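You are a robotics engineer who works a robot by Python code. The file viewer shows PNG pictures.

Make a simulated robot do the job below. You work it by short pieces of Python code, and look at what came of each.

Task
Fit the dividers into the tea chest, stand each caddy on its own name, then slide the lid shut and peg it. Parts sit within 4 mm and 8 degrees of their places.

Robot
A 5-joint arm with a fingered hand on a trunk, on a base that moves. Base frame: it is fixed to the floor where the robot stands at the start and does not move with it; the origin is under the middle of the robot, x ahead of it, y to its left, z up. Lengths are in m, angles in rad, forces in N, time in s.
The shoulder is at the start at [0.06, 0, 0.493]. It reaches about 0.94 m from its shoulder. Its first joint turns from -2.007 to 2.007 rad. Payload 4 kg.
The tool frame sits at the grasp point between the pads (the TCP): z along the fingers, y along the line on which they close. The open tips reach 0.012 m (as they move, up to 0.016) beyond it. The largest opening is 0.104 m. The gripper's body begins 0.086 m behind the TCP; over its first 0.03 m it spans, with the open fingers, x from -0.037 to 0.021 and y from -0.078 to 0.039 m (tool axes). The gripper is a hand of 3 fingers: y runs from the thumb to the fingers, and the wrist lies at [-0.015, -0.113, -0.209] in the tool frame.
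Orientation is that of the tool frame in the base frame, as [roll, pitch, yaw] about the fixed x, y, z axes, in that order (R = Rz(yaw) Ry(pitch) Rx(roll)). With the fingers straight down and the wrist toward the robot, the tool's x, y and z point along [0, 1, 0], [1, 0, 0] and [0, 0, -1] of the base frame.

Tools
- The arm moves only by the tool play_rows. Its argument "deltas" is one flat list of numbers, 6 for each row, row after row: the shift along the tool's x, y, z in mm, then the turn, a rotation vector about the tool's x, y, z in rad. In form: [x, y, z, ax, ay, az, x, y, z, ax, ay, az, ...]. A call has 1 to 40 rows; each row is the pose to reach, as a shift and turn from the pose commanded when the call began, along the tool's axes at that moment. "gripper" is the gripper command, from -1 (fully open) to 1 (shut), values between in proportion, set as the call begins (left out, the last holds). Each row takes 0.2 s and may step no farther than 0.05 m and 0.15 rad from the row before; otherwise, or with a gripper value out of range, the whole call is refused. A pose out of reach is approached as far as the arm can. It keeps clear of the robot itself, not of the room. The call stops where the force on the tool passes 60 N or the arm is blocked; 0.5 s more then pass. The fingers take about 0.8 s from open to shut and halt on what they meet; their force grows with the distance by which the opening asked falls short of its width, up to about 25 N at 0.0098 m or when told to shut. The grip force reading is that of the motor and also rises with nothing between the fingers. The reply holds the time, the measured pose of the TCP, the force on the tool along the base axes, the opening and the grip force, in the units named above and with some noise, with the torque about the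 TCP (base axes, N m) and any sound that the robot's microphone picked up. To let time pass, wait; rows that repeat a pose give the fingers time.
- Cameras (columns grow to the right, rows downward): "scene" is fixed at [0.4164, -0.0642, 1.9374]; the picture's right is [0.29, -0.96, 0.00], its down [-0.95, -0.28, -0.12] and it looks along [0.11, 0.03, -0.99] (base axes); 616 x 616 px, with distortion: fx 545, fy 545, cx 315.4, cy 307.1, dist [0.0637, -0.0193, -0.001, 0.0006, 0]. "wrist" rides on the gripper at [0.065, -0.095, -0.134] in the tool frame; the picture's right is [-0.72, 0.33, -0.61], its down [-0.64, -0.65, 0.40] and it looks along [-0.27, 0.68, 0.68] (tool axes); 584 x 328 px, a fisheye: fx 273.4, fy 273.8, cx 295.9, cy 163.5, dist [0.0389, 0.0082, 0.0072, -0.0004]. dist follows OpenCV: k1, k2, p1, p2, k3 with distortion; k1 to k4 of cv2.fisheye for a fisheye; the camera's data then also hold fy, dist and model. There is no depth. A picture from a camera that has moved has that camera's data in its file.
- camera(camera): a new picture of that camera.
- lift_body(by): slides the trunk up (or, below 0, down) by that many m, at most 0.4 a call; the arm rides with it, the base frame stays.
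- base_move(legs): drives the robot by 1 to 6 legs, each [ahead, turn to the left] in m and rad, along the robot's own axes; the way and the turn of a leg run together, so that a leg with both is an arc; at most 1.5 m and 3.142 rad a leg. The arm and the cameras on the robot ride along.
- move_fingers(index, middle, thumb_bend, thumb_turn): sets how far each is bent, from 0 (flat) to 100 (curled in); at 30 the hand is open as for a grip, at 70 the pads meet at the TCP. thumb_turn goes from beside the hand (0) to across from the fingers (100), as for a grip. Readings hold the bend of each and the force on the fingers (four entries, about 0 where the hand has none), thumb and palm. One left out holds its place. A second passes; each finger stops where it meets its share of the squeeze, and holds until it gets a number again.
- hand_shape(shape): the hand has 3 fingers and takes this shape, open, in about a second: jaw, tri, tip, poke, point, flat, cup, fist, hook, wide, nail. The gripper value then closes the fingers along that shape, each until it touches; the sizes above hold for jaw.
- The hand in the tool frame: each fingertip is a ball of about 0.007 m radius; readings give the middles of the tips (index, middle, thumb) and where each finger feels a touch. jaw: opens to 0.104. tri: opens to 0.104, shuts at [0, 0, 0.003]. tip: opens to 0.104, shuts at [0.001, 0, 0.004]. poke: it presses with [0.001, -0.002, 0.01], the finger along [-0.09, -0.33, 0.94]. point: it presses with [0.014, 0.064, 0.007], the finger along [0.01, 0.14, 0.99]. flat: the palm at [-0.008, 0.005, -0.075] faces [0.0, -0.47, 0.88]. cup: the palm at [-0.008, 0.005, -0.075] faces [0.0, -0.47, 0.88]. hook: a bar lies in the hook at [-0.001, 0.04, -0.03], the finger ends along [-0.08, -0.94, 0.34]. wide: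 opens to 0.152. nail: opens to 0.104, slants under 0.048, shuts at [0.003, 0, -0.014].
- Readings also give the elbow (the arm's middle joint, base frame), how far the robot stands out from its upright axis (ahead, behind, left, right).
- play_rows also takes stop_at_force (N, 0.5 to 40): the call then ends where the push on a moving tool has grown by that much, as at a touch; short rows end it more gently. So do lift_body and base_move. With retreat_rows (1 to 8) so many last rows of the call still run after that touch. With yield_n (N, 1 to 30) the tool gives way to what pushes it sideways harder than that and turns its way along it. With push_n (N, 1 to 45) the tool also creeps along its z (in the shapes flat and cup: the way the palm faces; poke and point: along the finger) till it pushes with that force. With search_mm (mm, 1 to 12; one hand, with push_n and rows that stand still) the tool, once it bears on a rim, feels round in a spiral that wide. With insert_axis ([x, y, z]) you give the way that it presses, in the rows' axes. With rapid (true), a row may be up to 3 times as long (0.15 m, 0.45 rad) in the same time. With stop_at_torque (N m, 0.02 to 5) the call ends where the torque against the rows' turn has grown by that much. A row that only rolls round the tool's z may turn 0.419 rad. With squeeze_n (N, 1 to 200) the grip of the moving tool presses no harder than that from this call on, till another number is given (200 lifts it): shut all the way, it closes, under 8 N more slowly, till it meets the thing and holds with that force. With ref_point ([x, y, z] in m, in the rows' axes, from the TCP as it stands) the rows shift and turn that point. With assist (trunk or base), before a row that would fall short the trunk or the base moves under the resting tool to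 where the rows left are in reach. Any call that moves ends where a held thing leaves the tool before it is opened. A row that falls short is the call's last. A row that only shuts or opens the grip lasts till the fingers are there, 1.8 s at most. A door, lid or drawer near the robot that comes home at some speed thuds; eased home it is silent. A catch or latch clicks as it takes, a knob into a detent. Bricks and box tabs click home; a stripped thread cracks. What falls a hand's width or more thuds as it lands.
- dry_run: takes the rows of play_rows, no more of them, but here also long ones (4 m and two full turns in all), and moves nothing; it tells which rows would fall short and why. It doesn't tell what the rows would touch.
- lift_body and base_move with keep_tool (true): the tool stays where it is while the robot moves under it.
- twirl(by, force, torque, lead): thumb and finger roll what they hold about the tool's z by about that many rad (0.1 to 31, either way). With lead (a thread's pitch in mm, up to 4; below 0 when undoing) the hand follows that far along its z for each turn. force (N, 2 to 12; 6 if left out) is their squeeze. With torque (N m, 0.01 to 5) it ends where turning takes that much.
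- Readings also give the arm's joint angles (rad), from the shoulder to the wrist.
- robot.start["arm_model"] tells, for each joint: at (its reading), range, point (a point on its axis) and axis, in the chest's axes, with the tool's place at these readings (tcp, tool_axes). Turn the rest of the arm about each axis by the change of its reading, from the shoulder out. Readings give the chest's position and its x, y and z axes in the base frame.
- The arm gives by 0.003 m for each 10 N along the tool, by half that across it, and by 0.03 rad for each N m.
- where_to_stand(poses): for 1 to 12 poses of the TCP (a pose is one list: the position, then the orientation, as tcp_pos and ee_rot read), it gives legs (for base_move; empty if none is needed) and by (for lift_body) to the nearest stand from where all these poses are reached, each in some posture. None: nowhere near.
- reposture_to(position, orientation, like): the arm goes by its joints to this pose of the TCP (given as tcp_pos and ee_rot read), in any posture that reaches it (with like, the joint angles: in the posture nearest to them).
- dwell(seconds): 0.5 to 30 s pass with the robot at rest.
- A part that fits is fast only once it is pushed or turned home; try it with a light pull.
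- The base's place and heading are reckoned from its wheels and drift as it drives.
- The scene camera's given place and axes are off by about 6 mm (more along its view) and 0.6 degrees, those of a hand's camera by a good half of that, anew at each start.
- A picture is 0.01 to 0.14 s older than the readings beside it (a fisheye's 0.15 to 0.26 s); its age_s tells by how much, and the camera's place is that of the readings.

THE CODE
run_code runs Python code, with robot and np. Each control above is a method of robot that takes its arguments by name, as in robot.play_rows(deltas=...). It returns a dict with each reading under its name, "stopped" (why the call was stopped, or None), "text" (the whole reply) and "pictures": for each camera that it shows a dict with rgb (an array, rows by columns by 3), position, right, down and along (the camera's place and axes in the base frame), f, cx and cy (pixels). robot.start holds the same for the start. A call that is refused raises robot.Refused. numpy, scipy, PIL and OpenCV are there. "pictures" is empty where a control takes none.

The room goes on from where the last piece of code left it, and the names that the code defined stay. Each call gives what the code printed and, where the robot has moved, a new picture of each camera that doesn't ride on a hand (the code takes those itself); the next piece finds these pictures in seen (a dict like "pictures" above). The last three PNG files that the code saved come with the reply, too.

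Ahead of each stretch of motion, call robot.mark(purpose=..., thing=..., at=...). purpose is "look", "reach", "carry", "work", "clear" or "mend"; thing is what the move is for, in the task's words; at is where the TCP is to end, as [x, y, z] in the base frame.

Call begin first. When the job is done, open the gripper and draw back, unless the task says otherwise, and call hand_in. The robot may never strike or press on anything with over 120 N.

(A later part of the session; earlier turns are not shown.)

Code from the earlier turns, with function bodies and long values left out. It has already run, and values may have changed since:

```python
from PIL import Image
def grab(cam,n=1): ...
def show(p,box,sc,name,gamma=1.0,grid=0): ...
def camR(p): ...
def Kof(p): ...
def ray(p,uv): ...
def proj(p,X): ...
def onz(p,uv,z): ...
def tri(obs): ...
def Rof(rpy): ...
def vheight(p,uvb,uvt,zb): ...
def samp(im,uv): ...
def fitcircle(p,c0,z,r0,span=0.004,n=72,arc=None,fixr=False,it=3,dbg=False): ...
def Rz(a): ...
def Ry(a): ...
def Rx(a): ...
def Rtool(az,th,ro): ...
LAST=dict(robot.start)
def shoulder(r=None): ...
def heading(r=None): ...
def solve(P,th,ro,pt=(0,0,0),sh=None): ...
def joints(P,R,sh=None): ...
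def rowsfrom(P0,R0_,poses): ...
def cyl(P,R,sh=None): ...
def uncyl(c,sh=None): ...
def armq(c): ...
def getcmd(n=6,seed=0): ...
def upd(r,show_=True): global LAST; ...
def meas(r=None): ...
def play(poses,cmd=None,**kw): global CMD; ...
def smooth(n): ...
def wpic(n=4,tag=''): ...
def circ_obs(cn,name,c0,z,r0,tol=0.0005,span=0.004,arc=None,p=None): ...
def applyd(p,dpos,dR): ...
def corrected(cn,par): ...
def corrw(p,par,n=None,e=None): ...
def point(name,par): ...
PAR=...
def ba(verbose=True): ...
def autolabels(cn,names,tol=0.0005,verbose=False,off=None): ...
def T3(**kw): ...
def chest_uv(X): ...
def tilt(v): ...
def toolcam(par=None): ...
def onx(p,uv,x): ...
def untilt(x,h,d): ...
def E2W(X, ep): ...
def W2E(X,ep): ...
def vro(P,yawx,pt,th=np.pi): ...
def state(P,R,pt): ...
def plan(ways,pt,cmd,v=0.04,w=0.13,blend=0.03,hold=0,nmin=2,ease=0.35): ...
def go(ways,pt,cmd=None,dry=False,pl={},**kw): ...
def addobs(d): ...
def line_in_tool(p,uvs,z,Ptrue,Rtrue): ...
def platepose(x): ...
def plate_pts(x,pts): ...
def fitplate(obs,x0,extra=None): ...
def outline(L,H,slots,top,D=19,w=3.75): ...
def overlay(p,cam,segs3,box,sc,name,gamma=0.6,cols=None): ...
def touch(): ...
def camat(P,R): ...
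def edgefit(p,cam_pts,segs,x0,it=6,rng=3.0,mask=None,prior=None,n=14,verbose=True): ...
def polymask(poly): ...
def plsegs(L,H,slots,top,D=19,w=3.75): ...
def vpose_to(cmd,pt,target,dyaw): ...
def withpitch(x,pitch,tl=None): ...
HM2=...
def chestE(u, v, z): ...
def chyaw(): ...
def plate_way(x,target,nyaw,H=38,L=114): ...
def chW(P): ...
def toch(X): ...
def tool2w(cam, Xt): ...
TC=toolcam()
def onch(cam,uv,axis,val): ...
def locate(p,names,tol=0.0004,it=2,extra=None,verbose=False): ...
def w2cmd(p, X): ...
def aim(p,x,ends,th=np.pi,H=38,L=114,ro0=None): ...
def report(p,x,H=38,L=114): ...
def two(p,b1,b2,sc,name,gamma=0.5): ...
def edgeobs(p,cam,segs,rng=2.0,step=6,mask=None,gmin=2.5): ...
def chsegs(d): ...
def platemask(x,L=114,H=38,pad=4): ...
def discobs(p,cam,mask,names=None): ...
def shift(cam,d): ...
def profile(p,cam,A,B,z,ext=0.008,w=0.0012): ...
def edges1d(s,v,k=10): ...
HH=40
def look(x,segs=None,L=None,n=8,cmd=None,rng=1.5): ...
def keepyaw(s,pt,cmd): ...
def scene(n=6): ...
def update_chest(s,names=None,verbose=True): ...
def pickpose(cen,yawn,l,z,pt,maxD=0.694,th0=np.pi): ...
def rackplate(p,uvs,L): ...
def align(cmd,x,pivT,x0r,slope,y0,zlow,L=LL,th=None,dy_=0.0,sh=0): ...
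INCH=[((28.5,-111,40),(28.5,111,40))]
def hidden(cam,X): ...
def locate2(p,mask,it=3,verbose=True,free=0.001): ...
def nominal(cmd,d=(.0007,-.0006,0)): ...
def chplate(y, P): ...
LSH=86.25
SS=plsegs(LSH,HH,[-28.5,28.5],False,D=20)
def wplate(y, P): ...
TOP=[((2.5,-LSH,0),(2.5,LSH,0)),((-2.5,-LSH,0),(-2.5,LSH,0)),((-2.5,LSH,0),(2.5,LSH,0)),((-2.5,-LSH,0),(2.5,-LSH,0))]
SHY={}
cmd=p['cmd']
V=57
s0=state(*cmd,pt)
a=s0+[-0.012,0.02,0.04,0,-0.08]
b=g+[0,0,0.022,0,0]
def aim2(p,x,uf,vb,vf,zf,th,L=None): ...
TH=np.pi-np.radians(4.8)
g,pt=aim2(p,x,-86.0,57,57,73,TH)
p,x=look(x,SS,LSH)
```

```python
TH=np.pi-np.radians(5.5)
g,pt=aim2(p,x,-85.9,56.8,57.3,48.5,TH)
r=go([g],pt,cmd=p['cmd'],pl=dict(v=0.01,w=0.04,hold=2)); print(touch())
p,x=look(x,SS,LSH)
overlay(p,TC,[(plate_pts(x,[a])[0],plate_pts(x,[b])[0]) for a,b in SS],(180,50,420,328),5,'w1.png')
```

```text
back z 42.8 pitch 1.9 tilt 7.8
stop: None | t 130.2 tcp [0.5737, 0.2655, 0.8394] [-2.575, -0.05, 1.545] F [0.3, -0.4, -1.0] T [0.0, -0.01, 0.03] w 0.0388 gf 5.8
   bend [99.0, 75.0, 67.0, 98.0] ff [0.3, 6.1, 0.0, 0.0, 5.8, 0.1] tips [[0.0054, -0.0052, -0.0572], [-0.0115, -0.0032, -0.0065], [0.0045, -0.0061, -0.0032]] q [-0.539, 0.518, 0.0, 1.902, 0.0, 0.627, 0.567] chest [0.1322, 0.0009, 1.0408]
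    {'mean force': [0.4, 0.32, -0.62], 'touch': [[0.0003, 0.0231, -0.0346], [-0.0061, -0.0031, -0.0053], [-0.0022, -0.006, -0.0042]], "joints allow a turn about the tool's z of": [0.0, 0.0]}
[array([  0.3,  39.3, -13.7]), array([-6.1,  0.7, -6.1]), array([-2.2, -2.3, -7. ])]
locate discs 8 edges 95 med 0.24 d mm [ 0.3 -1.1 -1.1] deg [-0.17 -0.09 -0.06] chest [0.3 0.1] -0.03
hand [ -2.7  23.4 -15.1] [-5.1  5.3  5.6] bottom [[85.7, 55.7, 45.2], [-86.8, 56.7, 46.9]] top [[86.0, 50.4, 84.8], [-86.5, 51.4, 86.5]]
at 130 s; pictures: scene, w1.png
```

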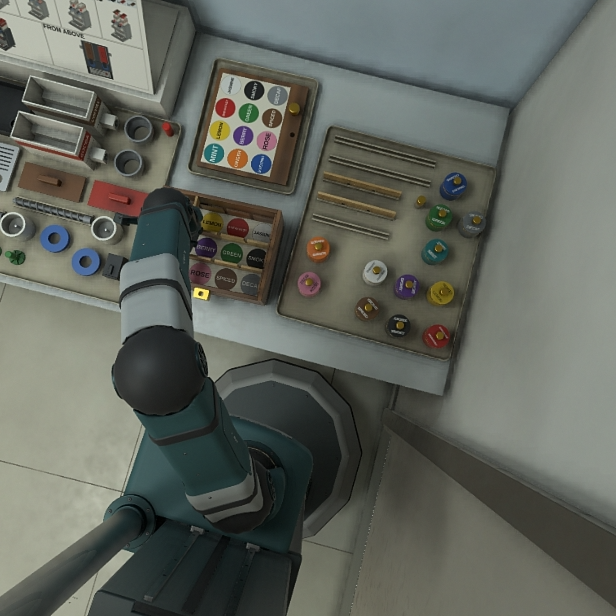

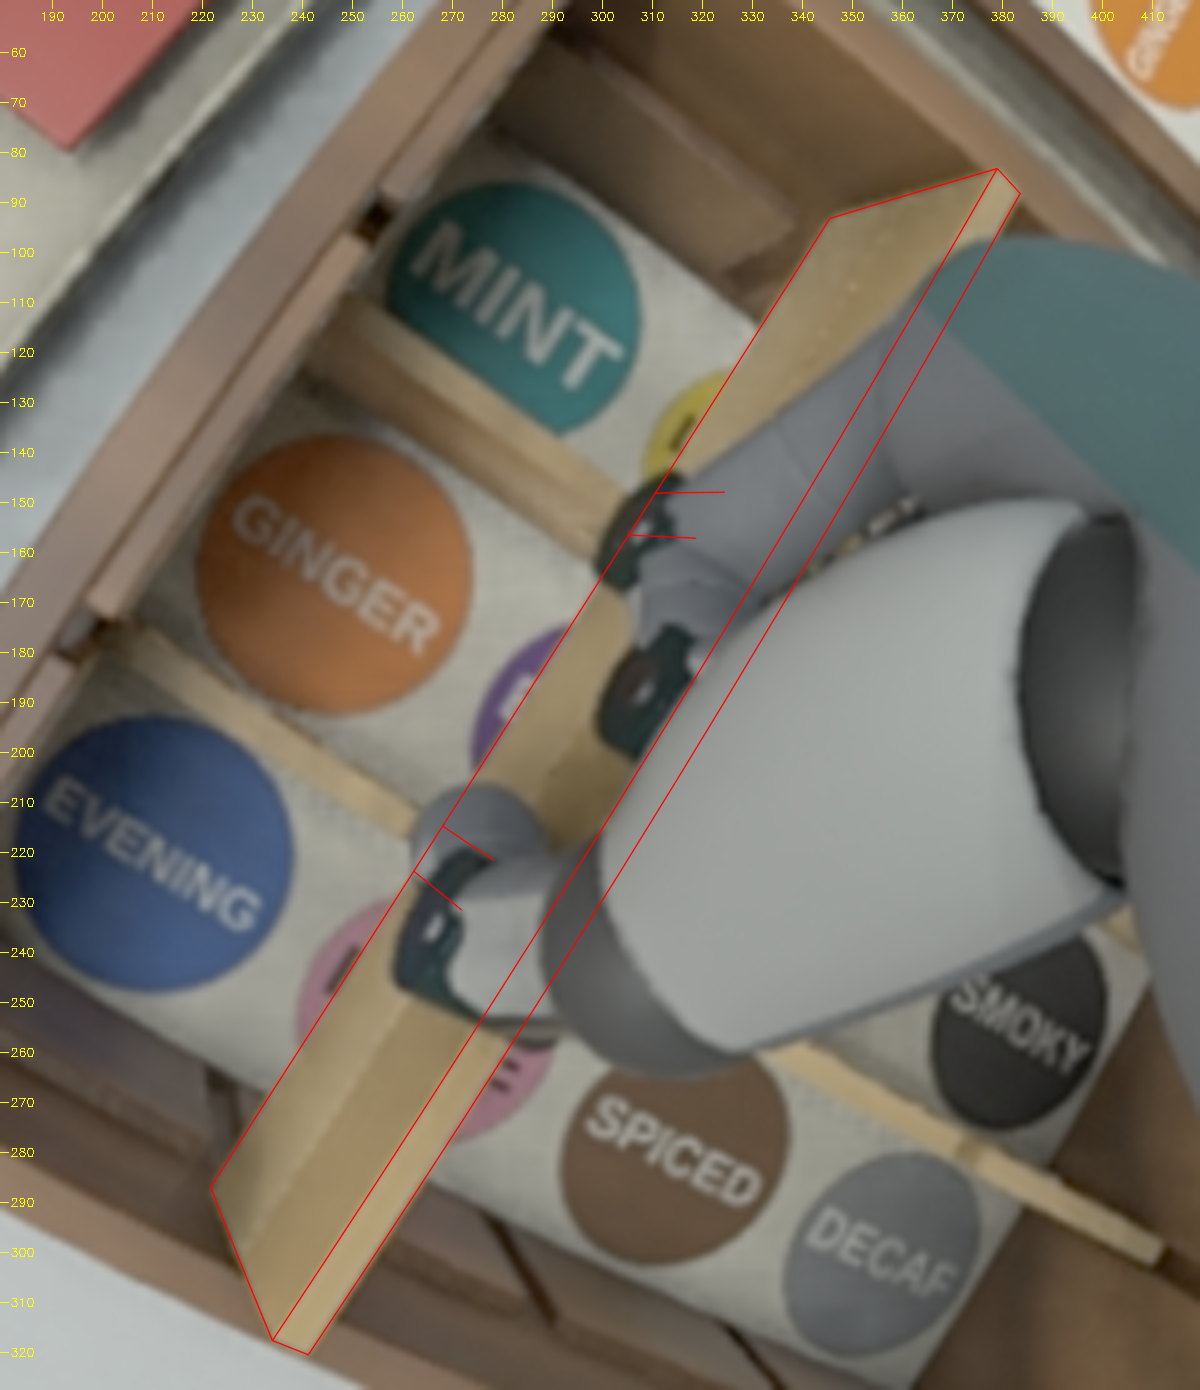

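```python
def gsegs():
    s=[]
    for su in(1,-1):
        for v in(57,0,-57):
            for e in(-3.25,3.25):
                s+=[((su*83,v+e,0),(su*83,v+e,40)),((su*83,v+e,40),(su*87,v+e,40))]
        for a,b in((111.5,60.25),(53.75,3.25),(-3.25,-53.75)):
            s+=[((su*83,a,40),(su*83,b,40)),((su*87,a,40),(su*87,b,40))]
    for u in(28.5,-28.5):
        for v in (57,0,-57):
            for e in(-3.75,3.75): s+=[((u-2.5,v+e,40),(u+2.5,v+e,40))]
    return [tuple(chW(np.array(q))) for q in s]
def gov(p,b1,b2,sc=9,gamma=0.55,ov=True):
    out=[]
    for b in (b1,b2):
        overlay(p,p['cam'],gsegs(),b,sc,'t.png',gamma); o=np.array(Image.open('t.png')); out.append(np.vstack([show(p,b,sc,None,gamma,10),o]))
    Image.fromarray(np.hstack(out)).save('w2.png')
gov(p,(290,70,370,130),(180,250,260,310))
```

```text
at 130 s; pictures: t.png, w2.png
```

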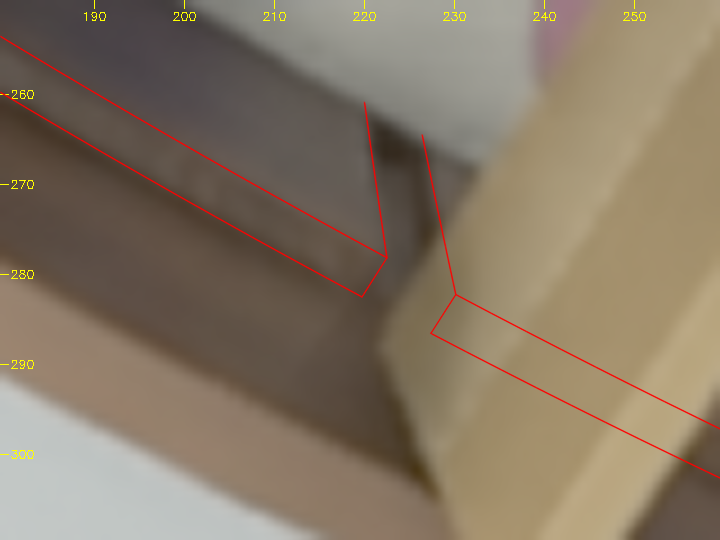

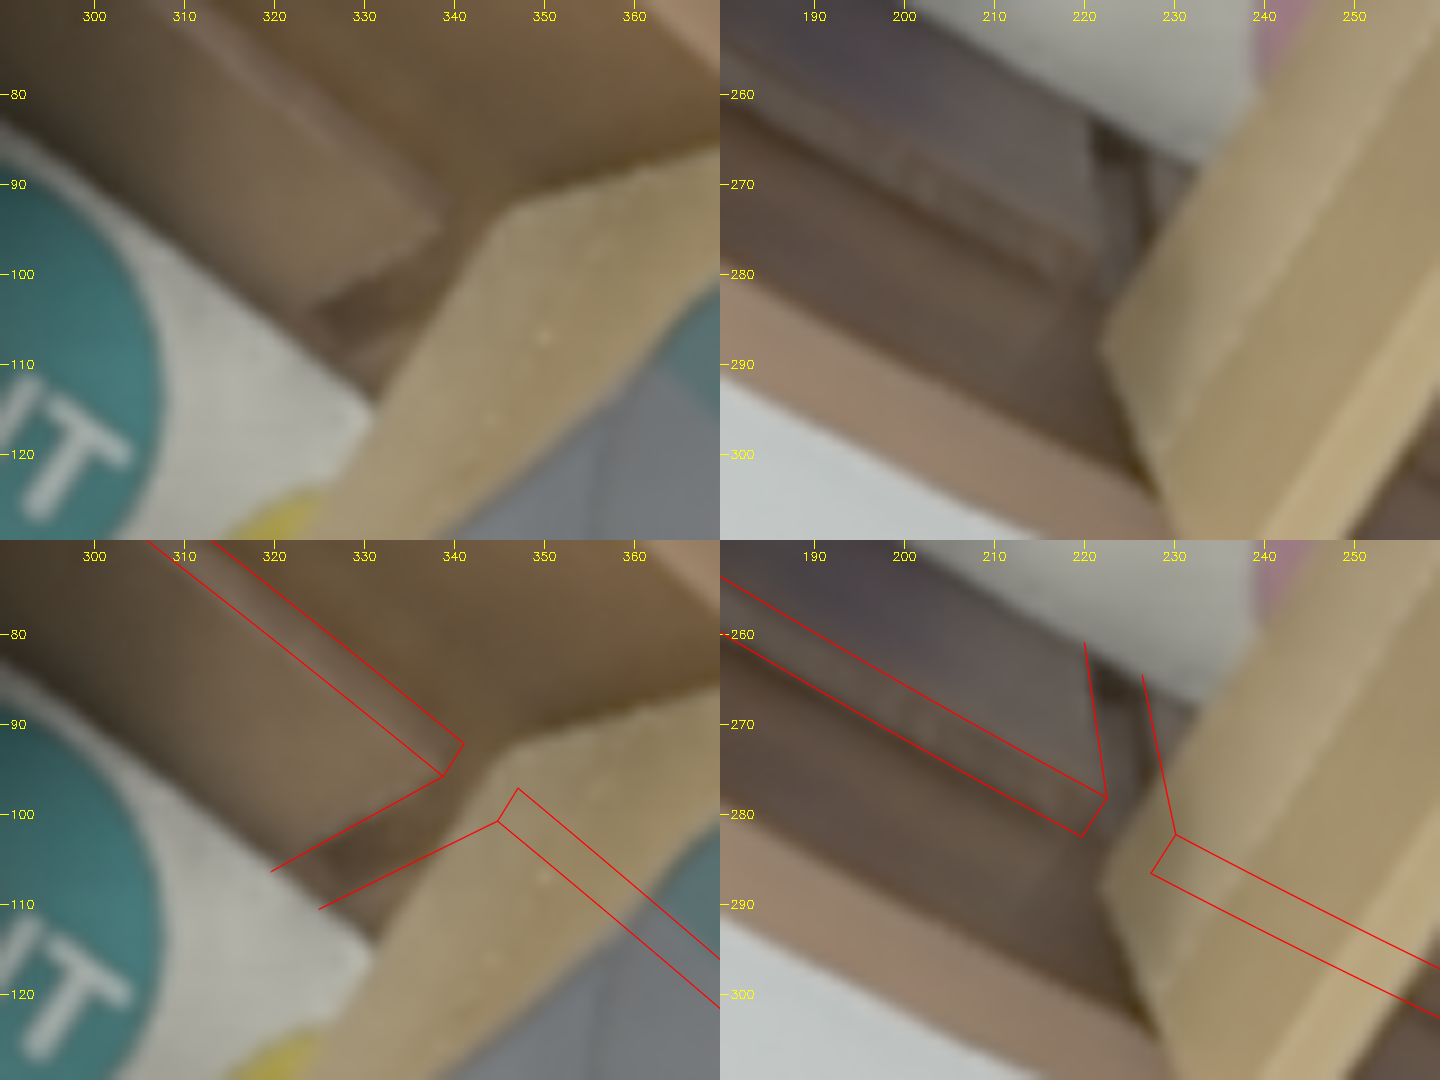

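```python
g1,pt=aim2(p,x,-86.3,57.0,57.0,43.5,TH); g2,_=aim2(p,x,-86.3,57.1,57.1,33,TH)
r=go([g1,g2],pt,cmd=p['cmd'],pl=dict(v=0.003,w=0.02,blend=0.001,hold=2),stop_at_force=3); print(touch())
p,x=look(x,SS,LSH)
overlay(p,TC,[(plate_pts(x,[a])[0],plate_pts(x,[b])[0]) for a,b in SS],(180,50,420,328),5,'w1.png')
```

```text
back z 41.6 pitch 0.6 tilt 7.8
back z 31.1 pitch 0.6 tilt 7.8
stop: stopped in row 9: the force on the tool changed by as much as was asked; the commanded pose now lies on the row's line, as far along as the tool got | t 132.6 tcp [0.5738, 0.2685, 0.8254] [-2.577, -0.05, 1.556] F [-1.3, 0.6, 0.4] T [-0.02, 0.0, 0.06] w 0.0393 gf 7.0
   bend [99.0, 75.0, 67.0, 98.0] ff [0.8, 7.2, 0.0, 0.0, 6.0, 0.0] tips [[0.0054, -0.0052, -0.0572], [-0.0115, -0.0032, -0.0065], [0.0045, -0.0061, -0.0032]] q [-0.543, 0.55, 0.0, 1.901, 0.0, 0.597, 0.562] chest [0.1321, 0.0008, 1.0408]
    {'mean force': [-1.86, -0.49, 0.8], 'touch': [[0.0017, 0.0224, -0.0363], [-0.0061, -0.0033, -0.0051], [-0.0015, -0.0063, -0.0042]], "joints allow a turn about the tool's z of": [0.0, 0.0], 'stopped in row 9': "the force on the tool changed by as much as was asked; the commanded pose now lies on the row's line, as far along as the tool got"}
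[array([  1.7,  39.7, -15.5]), array([-6.1,  0.4, -6.1]), array([-1.5, -2.5, -7.1])]
locate discs 8 edges 92 med 0.16 d mm [ 0.3 -0.4 -0.1] deg [-0.04 -0.23 -0.08] chest [-0.2 -0. ] 0.03
hand [ -2.9  22.  -16.9] [-5.6  5.3  1.5] bottom [[87.4, 58.0, 39.9], [-84.8, 57.6, 29.2]] top [[85.0, 52.7, 79.5], [-87.2, 52.2, 68.8]]
at 133 s; pictures: scene, w1.png
```

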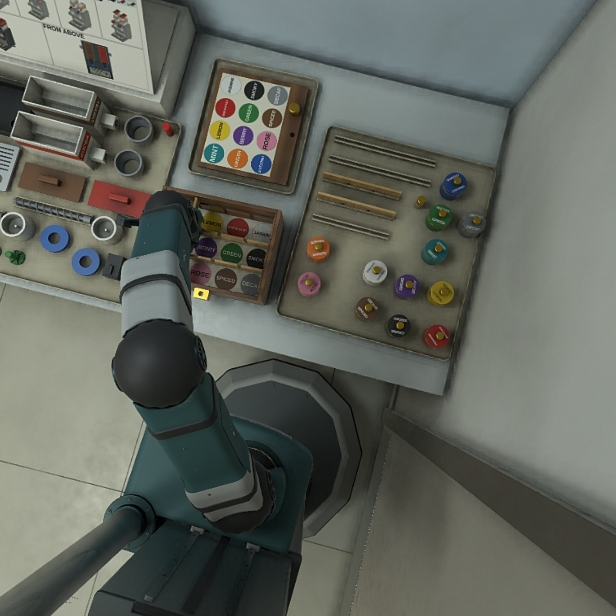

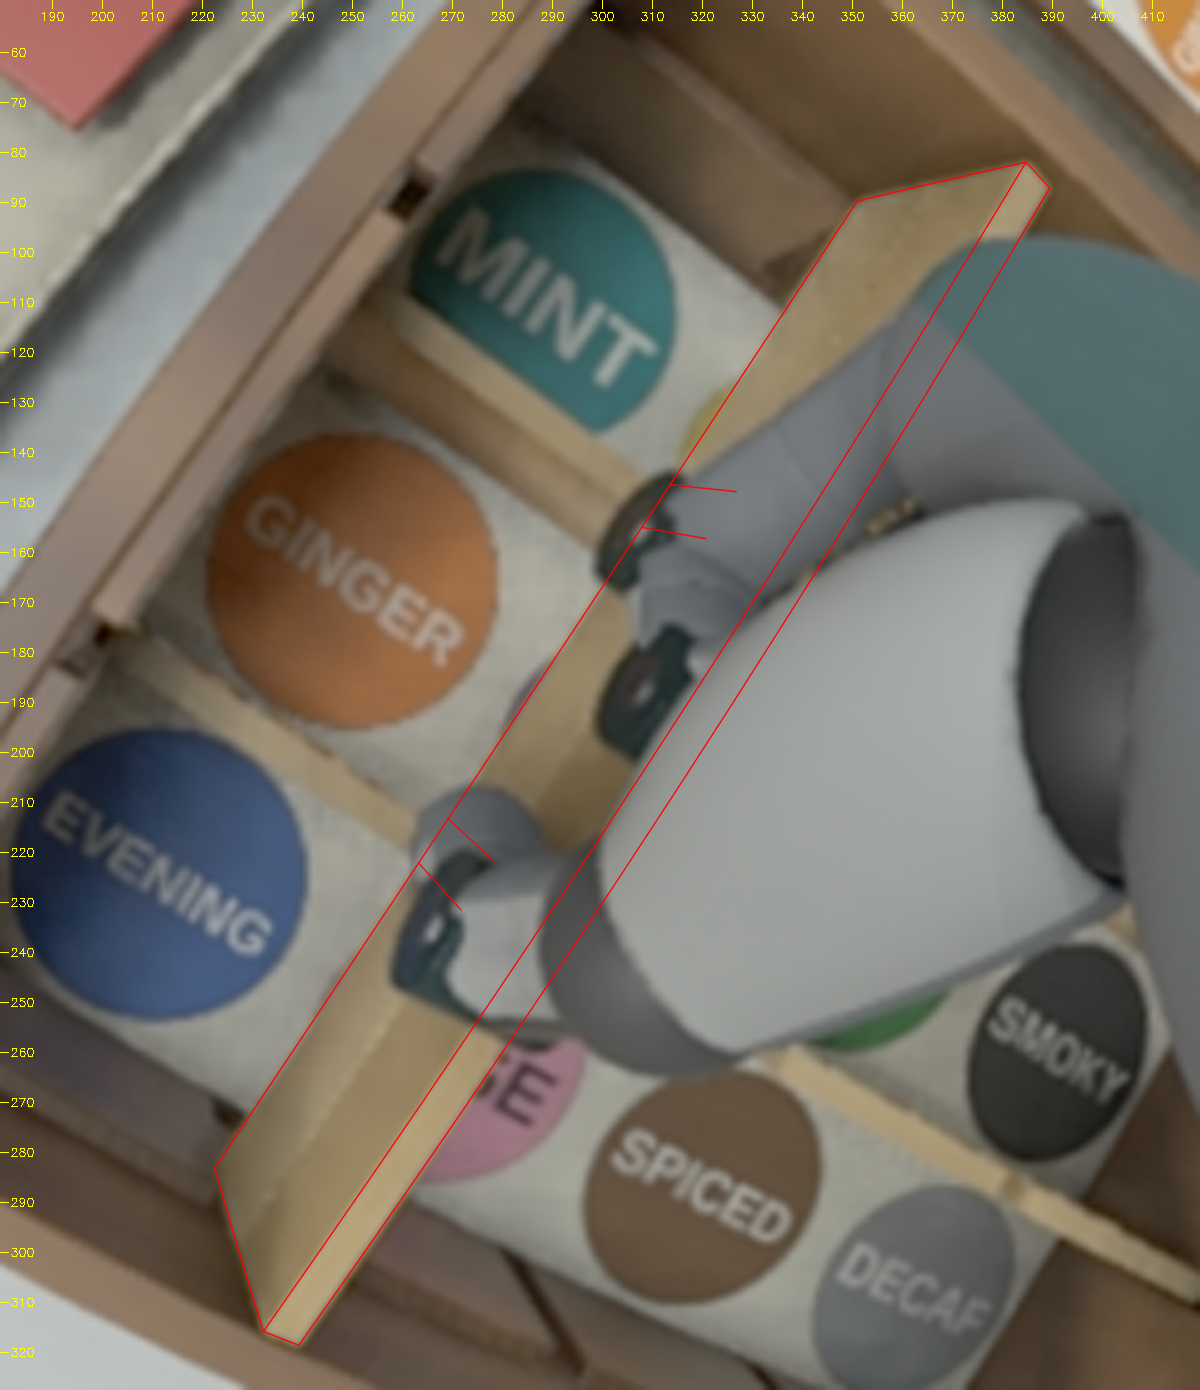

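```python
robot.mark(purpose='mend',thing='short divider',at=LAST['tcp_pos'])
g1,pt=aim2(p,x,-85.3,56.7,57.2,31.5,TH); TH2=np.pi-np.radians(2.0); g2,_=aim2(p,x,-86.1,56.9,57.2,31,TH2)
r=go([g1,g2],pt,cmd=p['cmd'],pl=dict(v=0.002,w=0.015,blend=0.0005,hold=2),stop_at_force=4); print(touch())
p,x=look(x,SS,LSH)
overlay(p,TC,[(plate_pts(x,[a])[0],plate_pts(x,[b])[0]) for a,b in SS],(180,50,420,328),5,'w1.png')
```

```text
back z 41.7 pitch -3.4 tilt 7.8
back z 31.8 pitch -0.3 tilt 6.2
stop: None | t 135.0 tcp [0.5733, 0.2673, 0.8252] [-2.528, -0.021, 1.546] F [0.2, -0.9, -0.5] T [-0.03, 0.0, 0.03] w 0.0389 gf 6.3
   bend [99.0, 75.0, 67.0, 98.0] ff [0.6, 6.9, 0.0, 0.1, 5.8, 0.1] tips [[0.0054, -0.0052, -0.0572], [-0.0115, -0.0032, -0.0065], [0.0045, -0.0061, -0.0032]] q [-0.543, 0.581, 0.0, 1.85, 0.0, 0.672, 0.569] chest [0.1322, 0.0009, 1.0408]
    {'mean force': [0.32, -0.25, -0.27], 'touch': [[0.0019, 0.0227, -0.0361], [-0.0056, -0.0043, -0.0048], [-0.0016, -0.0062, -0.0037]], "joints allow a turn about the tool's z of": [0.0, 0.0]}
[array([  1.9,  39.9, -15.2]), array([-5.6, -0.5, -6.4]), array([-1.6, -2.7, -6.7])]
locate discs 9 edges 79 med 0.15 d mm [ 0.2 -0.5  0.1] deg [ 0.08 -0.3  -0.09] chest [ 0.  -0.4] 0.02
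hand [ -2.8  22.7 -16.4] [-5.5  5.3  2.2] bottom [[86.6, 57.3, 31.0], [-85.9, 57.7, 31.3]] top [[86.6, 52.9, 70.8], [-85.9, 53.3, 71.1]]
at 135 s; pictures: scene, w1.png
```

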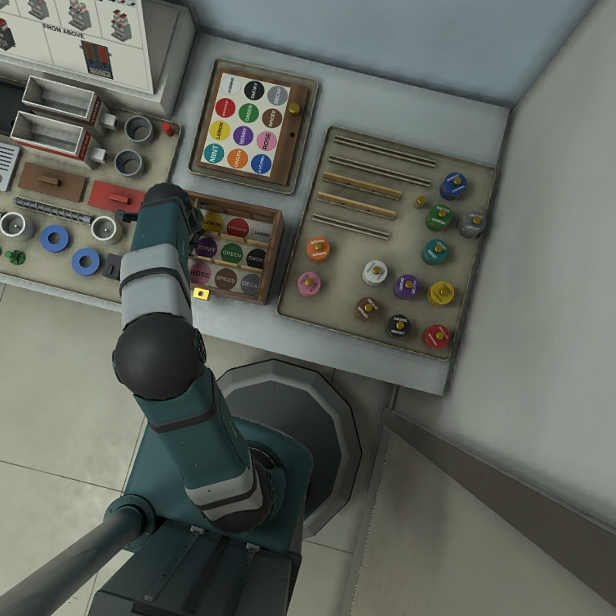

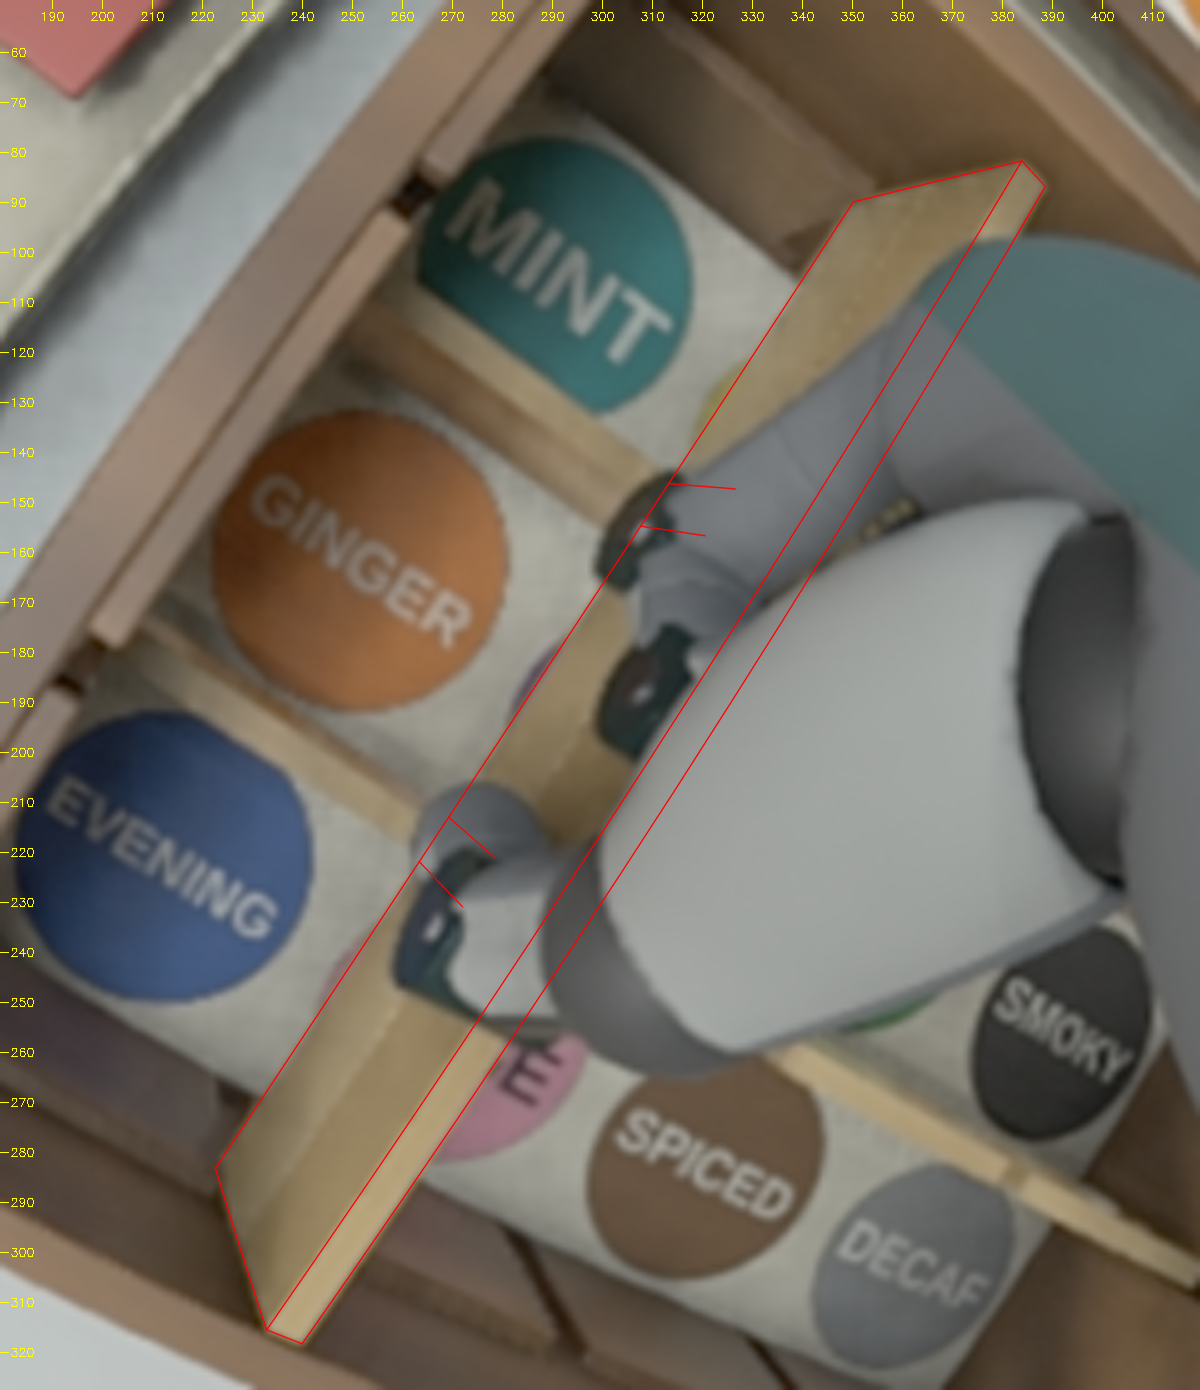

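```python
robot.mark(purpose='clear',thing='short divider',at=LAST['tcp_pos'])
r=upd(robot.move_fingers(middle=71,thumb_bend=73,thumb_turn=86)); print(touch())
p=wpic(6); p['cmd']=getcmd()[:2]; cam=locate2(p,HM2)
def shortS(v,z=40): return [(chplate([0,v,z,np.pi/2,0,0],[a])[0],chplate([0,v,z,np.pi/2,0,0],[b])[0]) for a,b in SS]
overlay(p,cam,shortS(57),(180,50,420,328),5,'w1.png')
```

```text
stop: None | t 136.2 tcp [0.5733, 0.2674, 0.8252] [-2.53, -0.022, 1.544] F [-0.1, -0.3, 0.8] T [0.02, 0.01, -0.03] w 0.0393 gf 0.0
   bend [100.0, 71.0, 84.0, 86.0] ff [0.1, 0.0, 0.1, 0.0, 0.0, 0.0] tips [[0.005, -0.0055, -0.058], [-0.0113, 0.005, 0.0022], [0.0194, 0.0097, -0.0076]] q [-0.543, 0.581, 0.0, 1.85, 0.0, 0.67, 0.569] chest [0.1322, 0.0009, 1.0408]
    {'mean force': [0.12, 0.09, 0.03]}
[]
locate discs 9 edges 77 med 0.15 d mm [-0.2 -0.3 -0.2] deg [ 0.11 -0.33 -0.13] chest [0. 0.] -0.01
at 136 s; pictures: scene, w1.png
```

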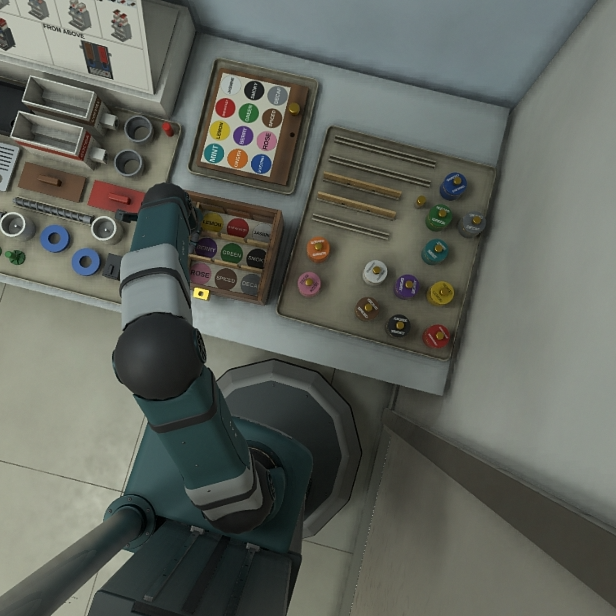

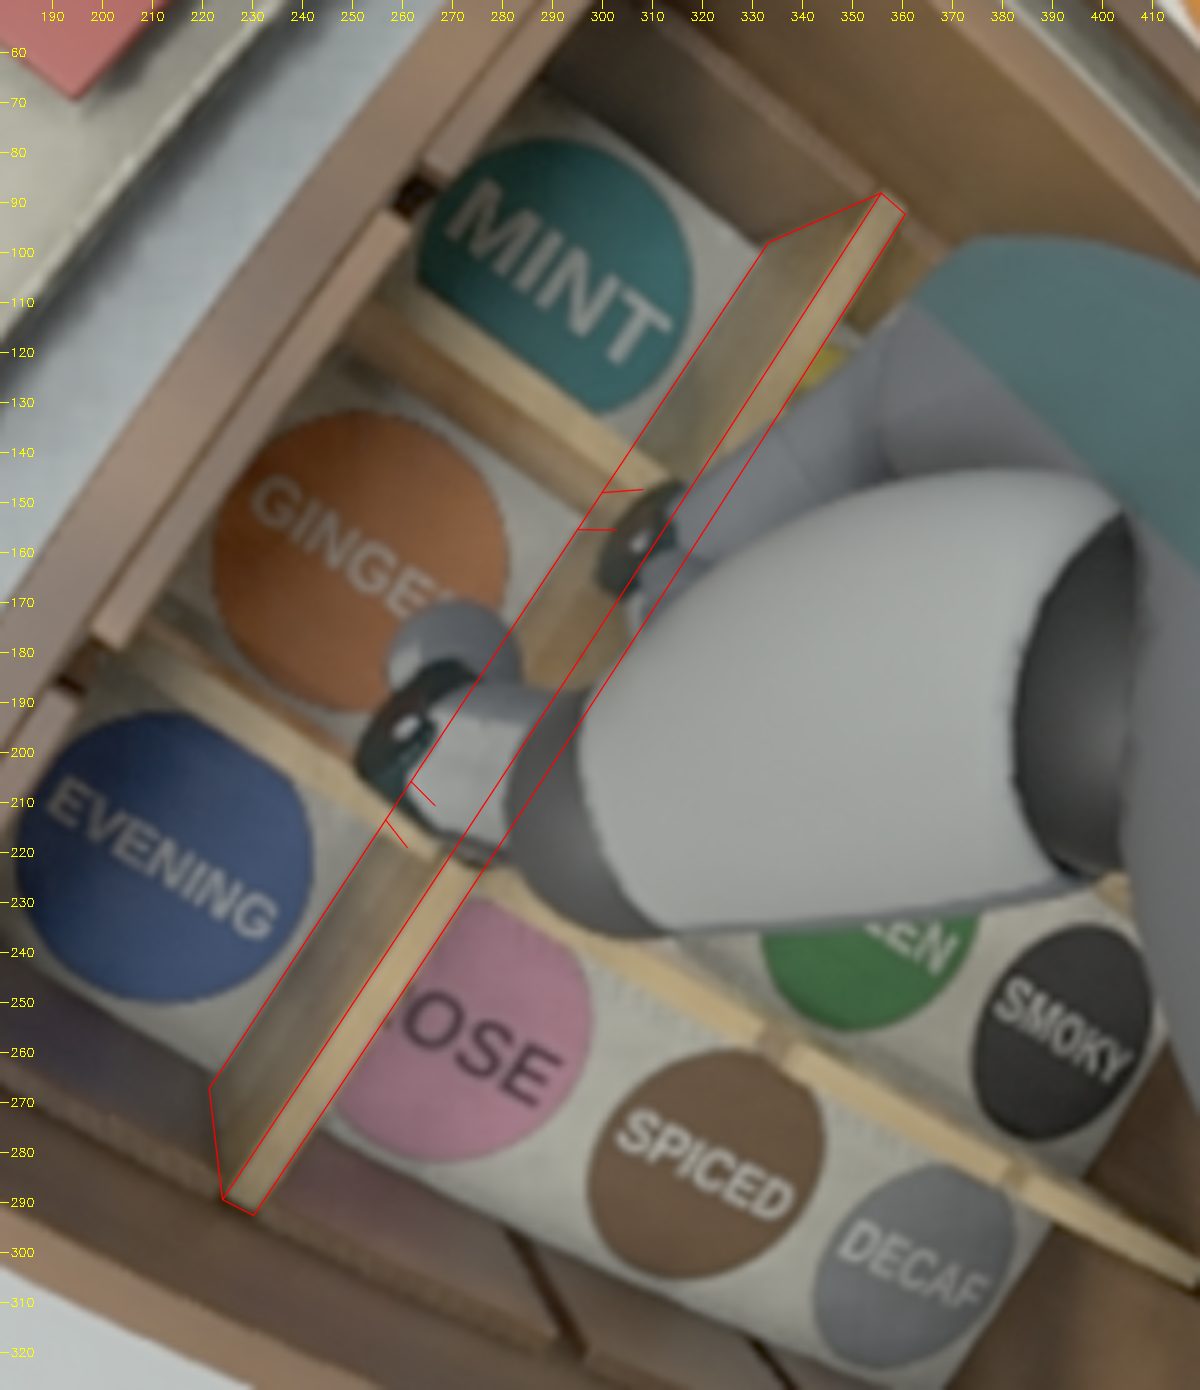

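```python
INCH.append(((83,57,40),(-83,57,40)))
PS=untilt(-2,13,-18.2)
def topick(k,cmd):
    s0=state(*cmd,PS); a=keepyaw(s0+[0,0,0.068,0,0],PS,cmd); a[3]=np.pi
    g,_,_=pickpose(SHY[k][:3]/1000,SHY[k][3]-np.radians(1.8),0,0.8032+0.036,PS)
    b=g.copy(); b[2]=a[2]-0.015
    robot.mark(purpose='reach',thing='short divider',at=[float(v) for v in solve(g[:3]-[0,0,0.036],g[3],g[4],PS)[0]])
    r=go([a,b,g],PS,cmd=cmd,pl=dict(v=0.04,blend=[0.035,0.06],hold=0))
    r=upd(robot.move_fingers(middle=75,thumb_bend=75,thumb_turn=86)); print(tilt(LAST['fingertips']))
    p=wpic(8); p['cmd']=getcmd()[:2]; cam=camat(*p['cmd'])
    y=edgefit(p,lambda y,P:proj(cam,wplate(np.r_[y,804,SHY[k][3],0,0],P)),TOP,SHY[k][:2],mask=HM2,rng=1.5,n=25); print(y,SHY[k]); SHY[k][:2]=y
    overlay(p,cam,[(wplate(np.r_[SHY[k],0,0],a)[0],wplate(np.r_[SHY[k],0,0],b)[0]) for a,b in TOP],(150,40,450,328),4,'w1.png'); return p
p=topick(2,p['cmd'])
```

```text
stop: None | t 140.5 tcp [0.7806, -0.0328, 0.8215] [-2.495, 0.0, -0.003] F [-0.4, -0.2, 0.3] T [0.0, -0.01, -0.01] w 0.0393 gf 0.0
   bend [100.0, 71.0, 84.0, 86.0] ff [0.0, 0.0, 0.1, 0.0, 0.0, 0.1] tips [[0.005, -0.0055, -0.058], [-0.0113, 0.005, 0.0022], [0.0194, 0.0097, -0.0076]] q [0.12, 0.822, 0.0, 1.41, 0.0, 0.908, 1.456] chest [0.1321, 0.0008, 1.0408]
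    {"joints allow a turn about the tool's z of": [0.349, 0.0]}
stop: None | t 141.4 tcp [0.7806, -0.0329, 0.8212] [-2.495, 0.0, -0.003] F [0.1, -0.5, -1.1] T [0.04, -0.01, 0.01] w 0.0406 gf 0.0
   bend [100.0, 75.0, 81.0, 87.0] ff [0.0, 0.1, 0.0, 0.0, 0.1, 0.0] tips [[0.005, -0.0055, -0.058], [-0.0107, -0.0019, -0.0047], [0.0187, 0.0039, -0.0039]] q [0.12, 0.822, 0.0, 1.412, 0.0, 0.906, 1.456] chest [0.1322, 0.0008, 1.0408]
    {'mean force': [-0.02, 0.02, 0.09]}
[[  5.      30.5132 -49.6306]
 [-10.7      1.3112  -4.897 ]
 [ 18.7      5.4618  -0.7675]]
edgefit n 49 / 148 med 0.12
[777.7485 -46.3555] [778.0985 -46.2647 804.2285   0.0268]
at 141 s; pictures: scene, w1.png
```

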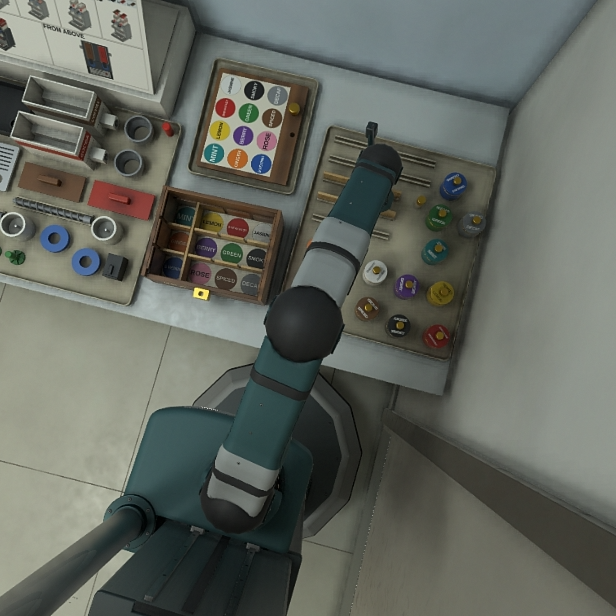

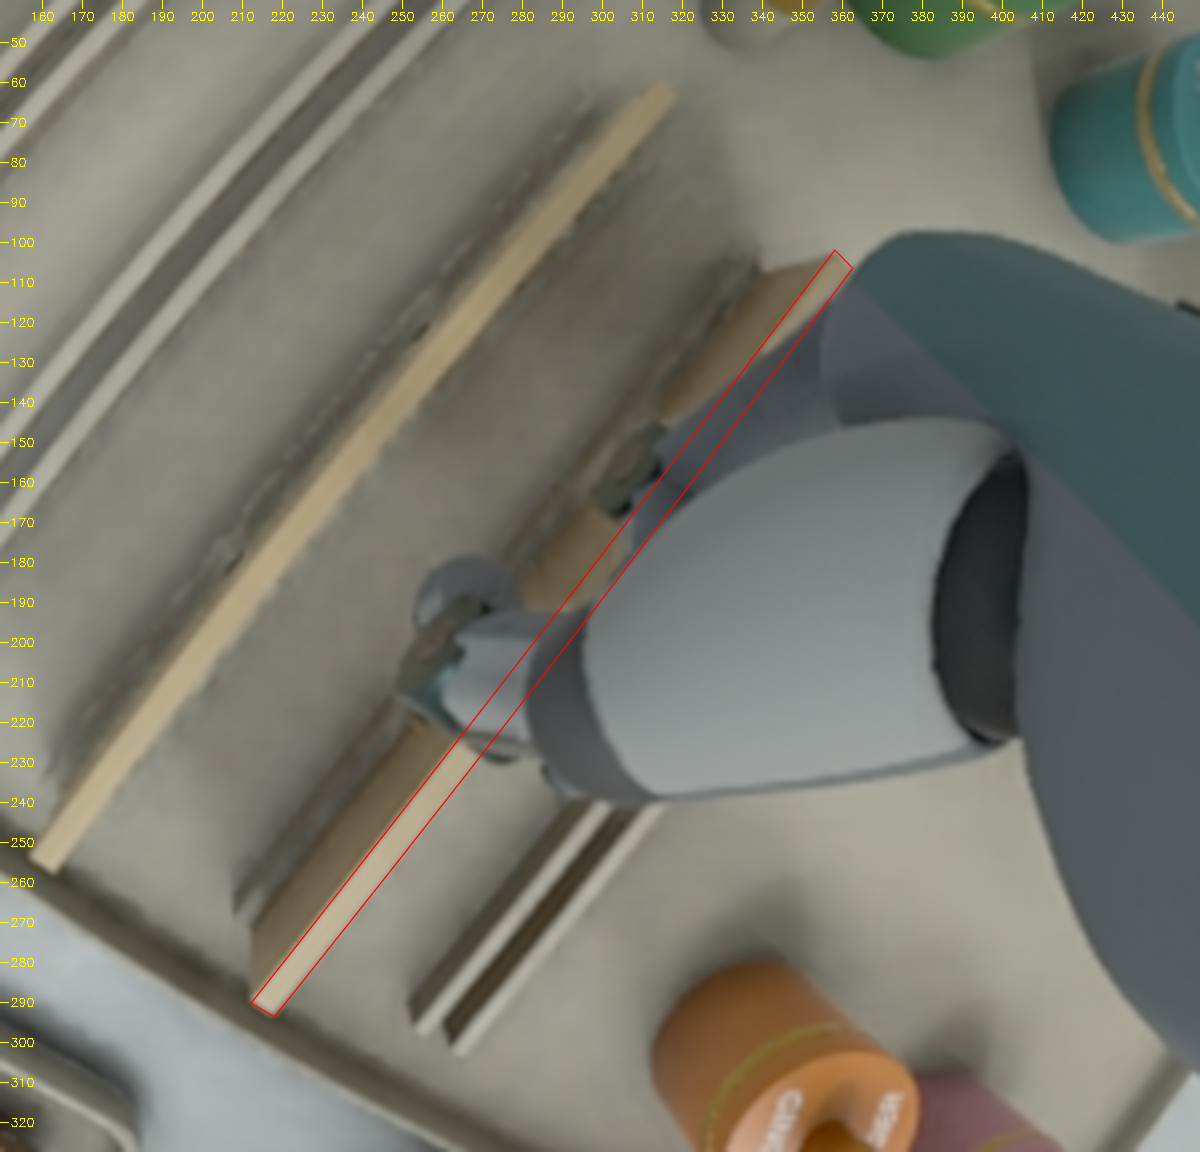

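```python
def takeshort(k,p):
    g,_,_=pickpose(SHY[k][:3]/1000,SHY[k][3]-np.radians(1.8),0,0.8032,PS)
    r=go([g+[0,0,0.022,0,0],g],PS,cmd=p['cmd'],pl=dict(v=0.008,blend=0.006,hold=0),stop_at_force=5); print(touch())
    r=upd(robot.move_fingers(thumb_bend=74,thumb_turn=100)); print(touch(), tilt(LAST['fingertips']))
    p=wpic(4); p['cmd']=getcmd()[:2]; print(state(*p['cmd'],PS),g)
    show(p,(150,40,450,328),4,'w1.png',0.6,10); return p
p=takeshort(2,p)
```

```text
stop: None | t 143.5 tcp [0.7786, -0.0324, 0.7872] [-2.497, 0.002, -0.006] F [-4.7, -1.1, 0.6] T [0.0, 0.07, -0.2] w 0.0408 gf 11.3
   bend [100.0, 75.0, 81.0, 87.0] ff [9.0, 12.8, 0.0, 0.0, 0.1, 0.1] tips [[0.005, -0.0055, -0.058], [-0.0104, -0.0019, -0.005], [0.0187, 0.0039, -0.0039]] q [0.12, 0.883, 0.0, 1.412, 0.0, 0.848, 1.457] chest [0.1318, 0.0007, 1.0408]
    {'touch': [[0.0026, 0.0202, -0.0376], [-0.0023, 0.0339, -0.0349], None], "joints allow a turn about the tool's z of": [0.349, 0.0]}
[array([  2.6,  38.8, -17.9]), array([-2.3, 48.1, -7.5]), None]
stop: None | t 144.8 tcp [0.78, -0.0325, 0.7866] [-2.497, 0.0, -0.006] F [-0.9, 0.1, 0.0] T [0.04, 0.05, -0.11] w 0.0438 gf 3.7
   bend [100.0, 74.0, 43.0, 94.0] ff [1.7, 4.3, 0.1, 0.0, 1.6, 0.1] tips [[0.0064, -0.0034, -0.0598], [-0.0097, -0.0024, -0.0037], [0.0086, -0.0094, -0.0021]] q [0.119, 0.883, 0.0, 1.41, 0.0, 0.848, 1.457] chest [0.1322, 0.0008, 1.0408]
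    {'mean force': [-1.9, -0.23, 0.12], 'touch': [[0.0021, 0.0211, -0.0368], [-0.0027, 0.0337, -0.0415], [0.0006, -0.0155, -0.007]]}
[array([  2.1,  39. , -16.7]), array([ -2.7,  51.9, -12.9]), array([  0.6,  -8.2, -14.9])] [[  6.4     33.2736 -49.8043]
 [ -9.7      0.31    -4.3993]
 [  8.6     -6.2433  -7.3343]]
[ 0.7777 -0.0467  0.8029  3.1418  1.4539] [ 0.7777 -0.0464  0.8032  3.1416  1.4548]
at 145 s; pictures: scene, w1.png
```

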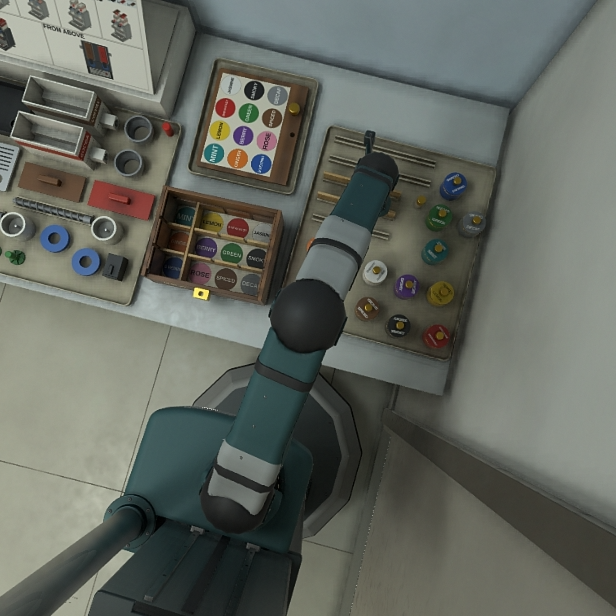

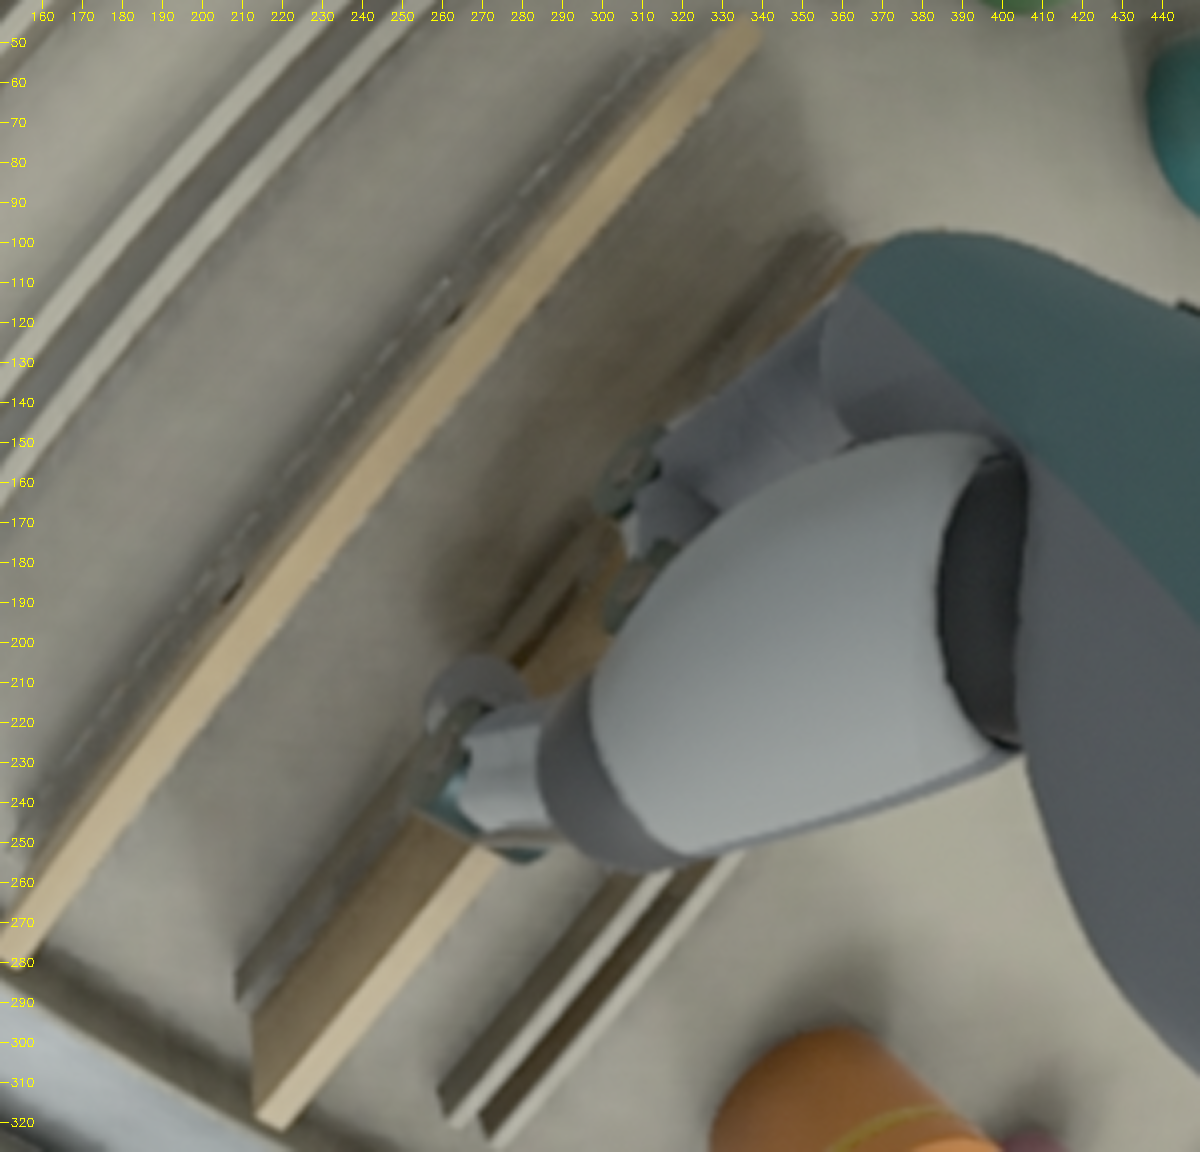

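```python
def liftshort(p):
    cmd=p['cmd']; s0=state(*cmd,PS); a=keepyaw(s0+[0.001,0,0.075,0,0],PS,cmd)
    robot.mark(purpose='carry',thing='short divider',at=[float(v) for v in solve(a[:3],a[3],a[4],PS)[0]])
    r=go([a],PS,cmd=cmd,pl=dict(v=0.018,hold=2)); print(touch(), tilt(LAST['fingertips']))
    p=wpic(8); p['cmd']=CMD
    x=np.r_[-3.5,13.5,-18,np.radians([-4,6,0])]
    overlay(p,TC,[(plate_pts(x,[a])[0],plate_pts(x,[b])[0]) for a,b in SS],(150,40,450,328),4,'w1.png'); return p,x
p,x=liftshort(p)
```

```text
stop: None | t 146.8 tcp [0.7802, -0.0333, 0.8601] [-2.496, 0.0, -0.003] F [-0.1, 0.5, -0.3] T [0.0, 0.03, -0.02] w 0.0386 gf 4.3
   bend [99.0, 75.0, 72.0, 97.0] ff [0.3, 4.5, 0.1, 0.0, 4.1, 0.0] tips [[0.0061, -0.0052, -0.0571], [-0.0109, -0.0018, -0.0051], [0.0062, 0.0, -0.0047]] q [0.12, 0.764, 0.0, 1.395, 0.0, 0.981, 1.456] chest [0.1322, 0.0008, 1.0408]
    {'mean force': [0.03, -0.11, 0.33], 'touch': [None, [-0.0062, -0.0022, -0.0056], [-0.0012, -0.002, -0.0058]], "joints allow a turn about the tool's z of": [0.349, 0.0]}
[None, array([-6.2,  1.6, -5.8]), array([-1.2,  1.9, -5.8])] [[  6.1     30.2112 -48.7312]
 [-10.9      1.6318  -5.1563]
 [  6.2      2.8286  -3.7536]]
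at 147 s; pictures: scene, w1.png
```

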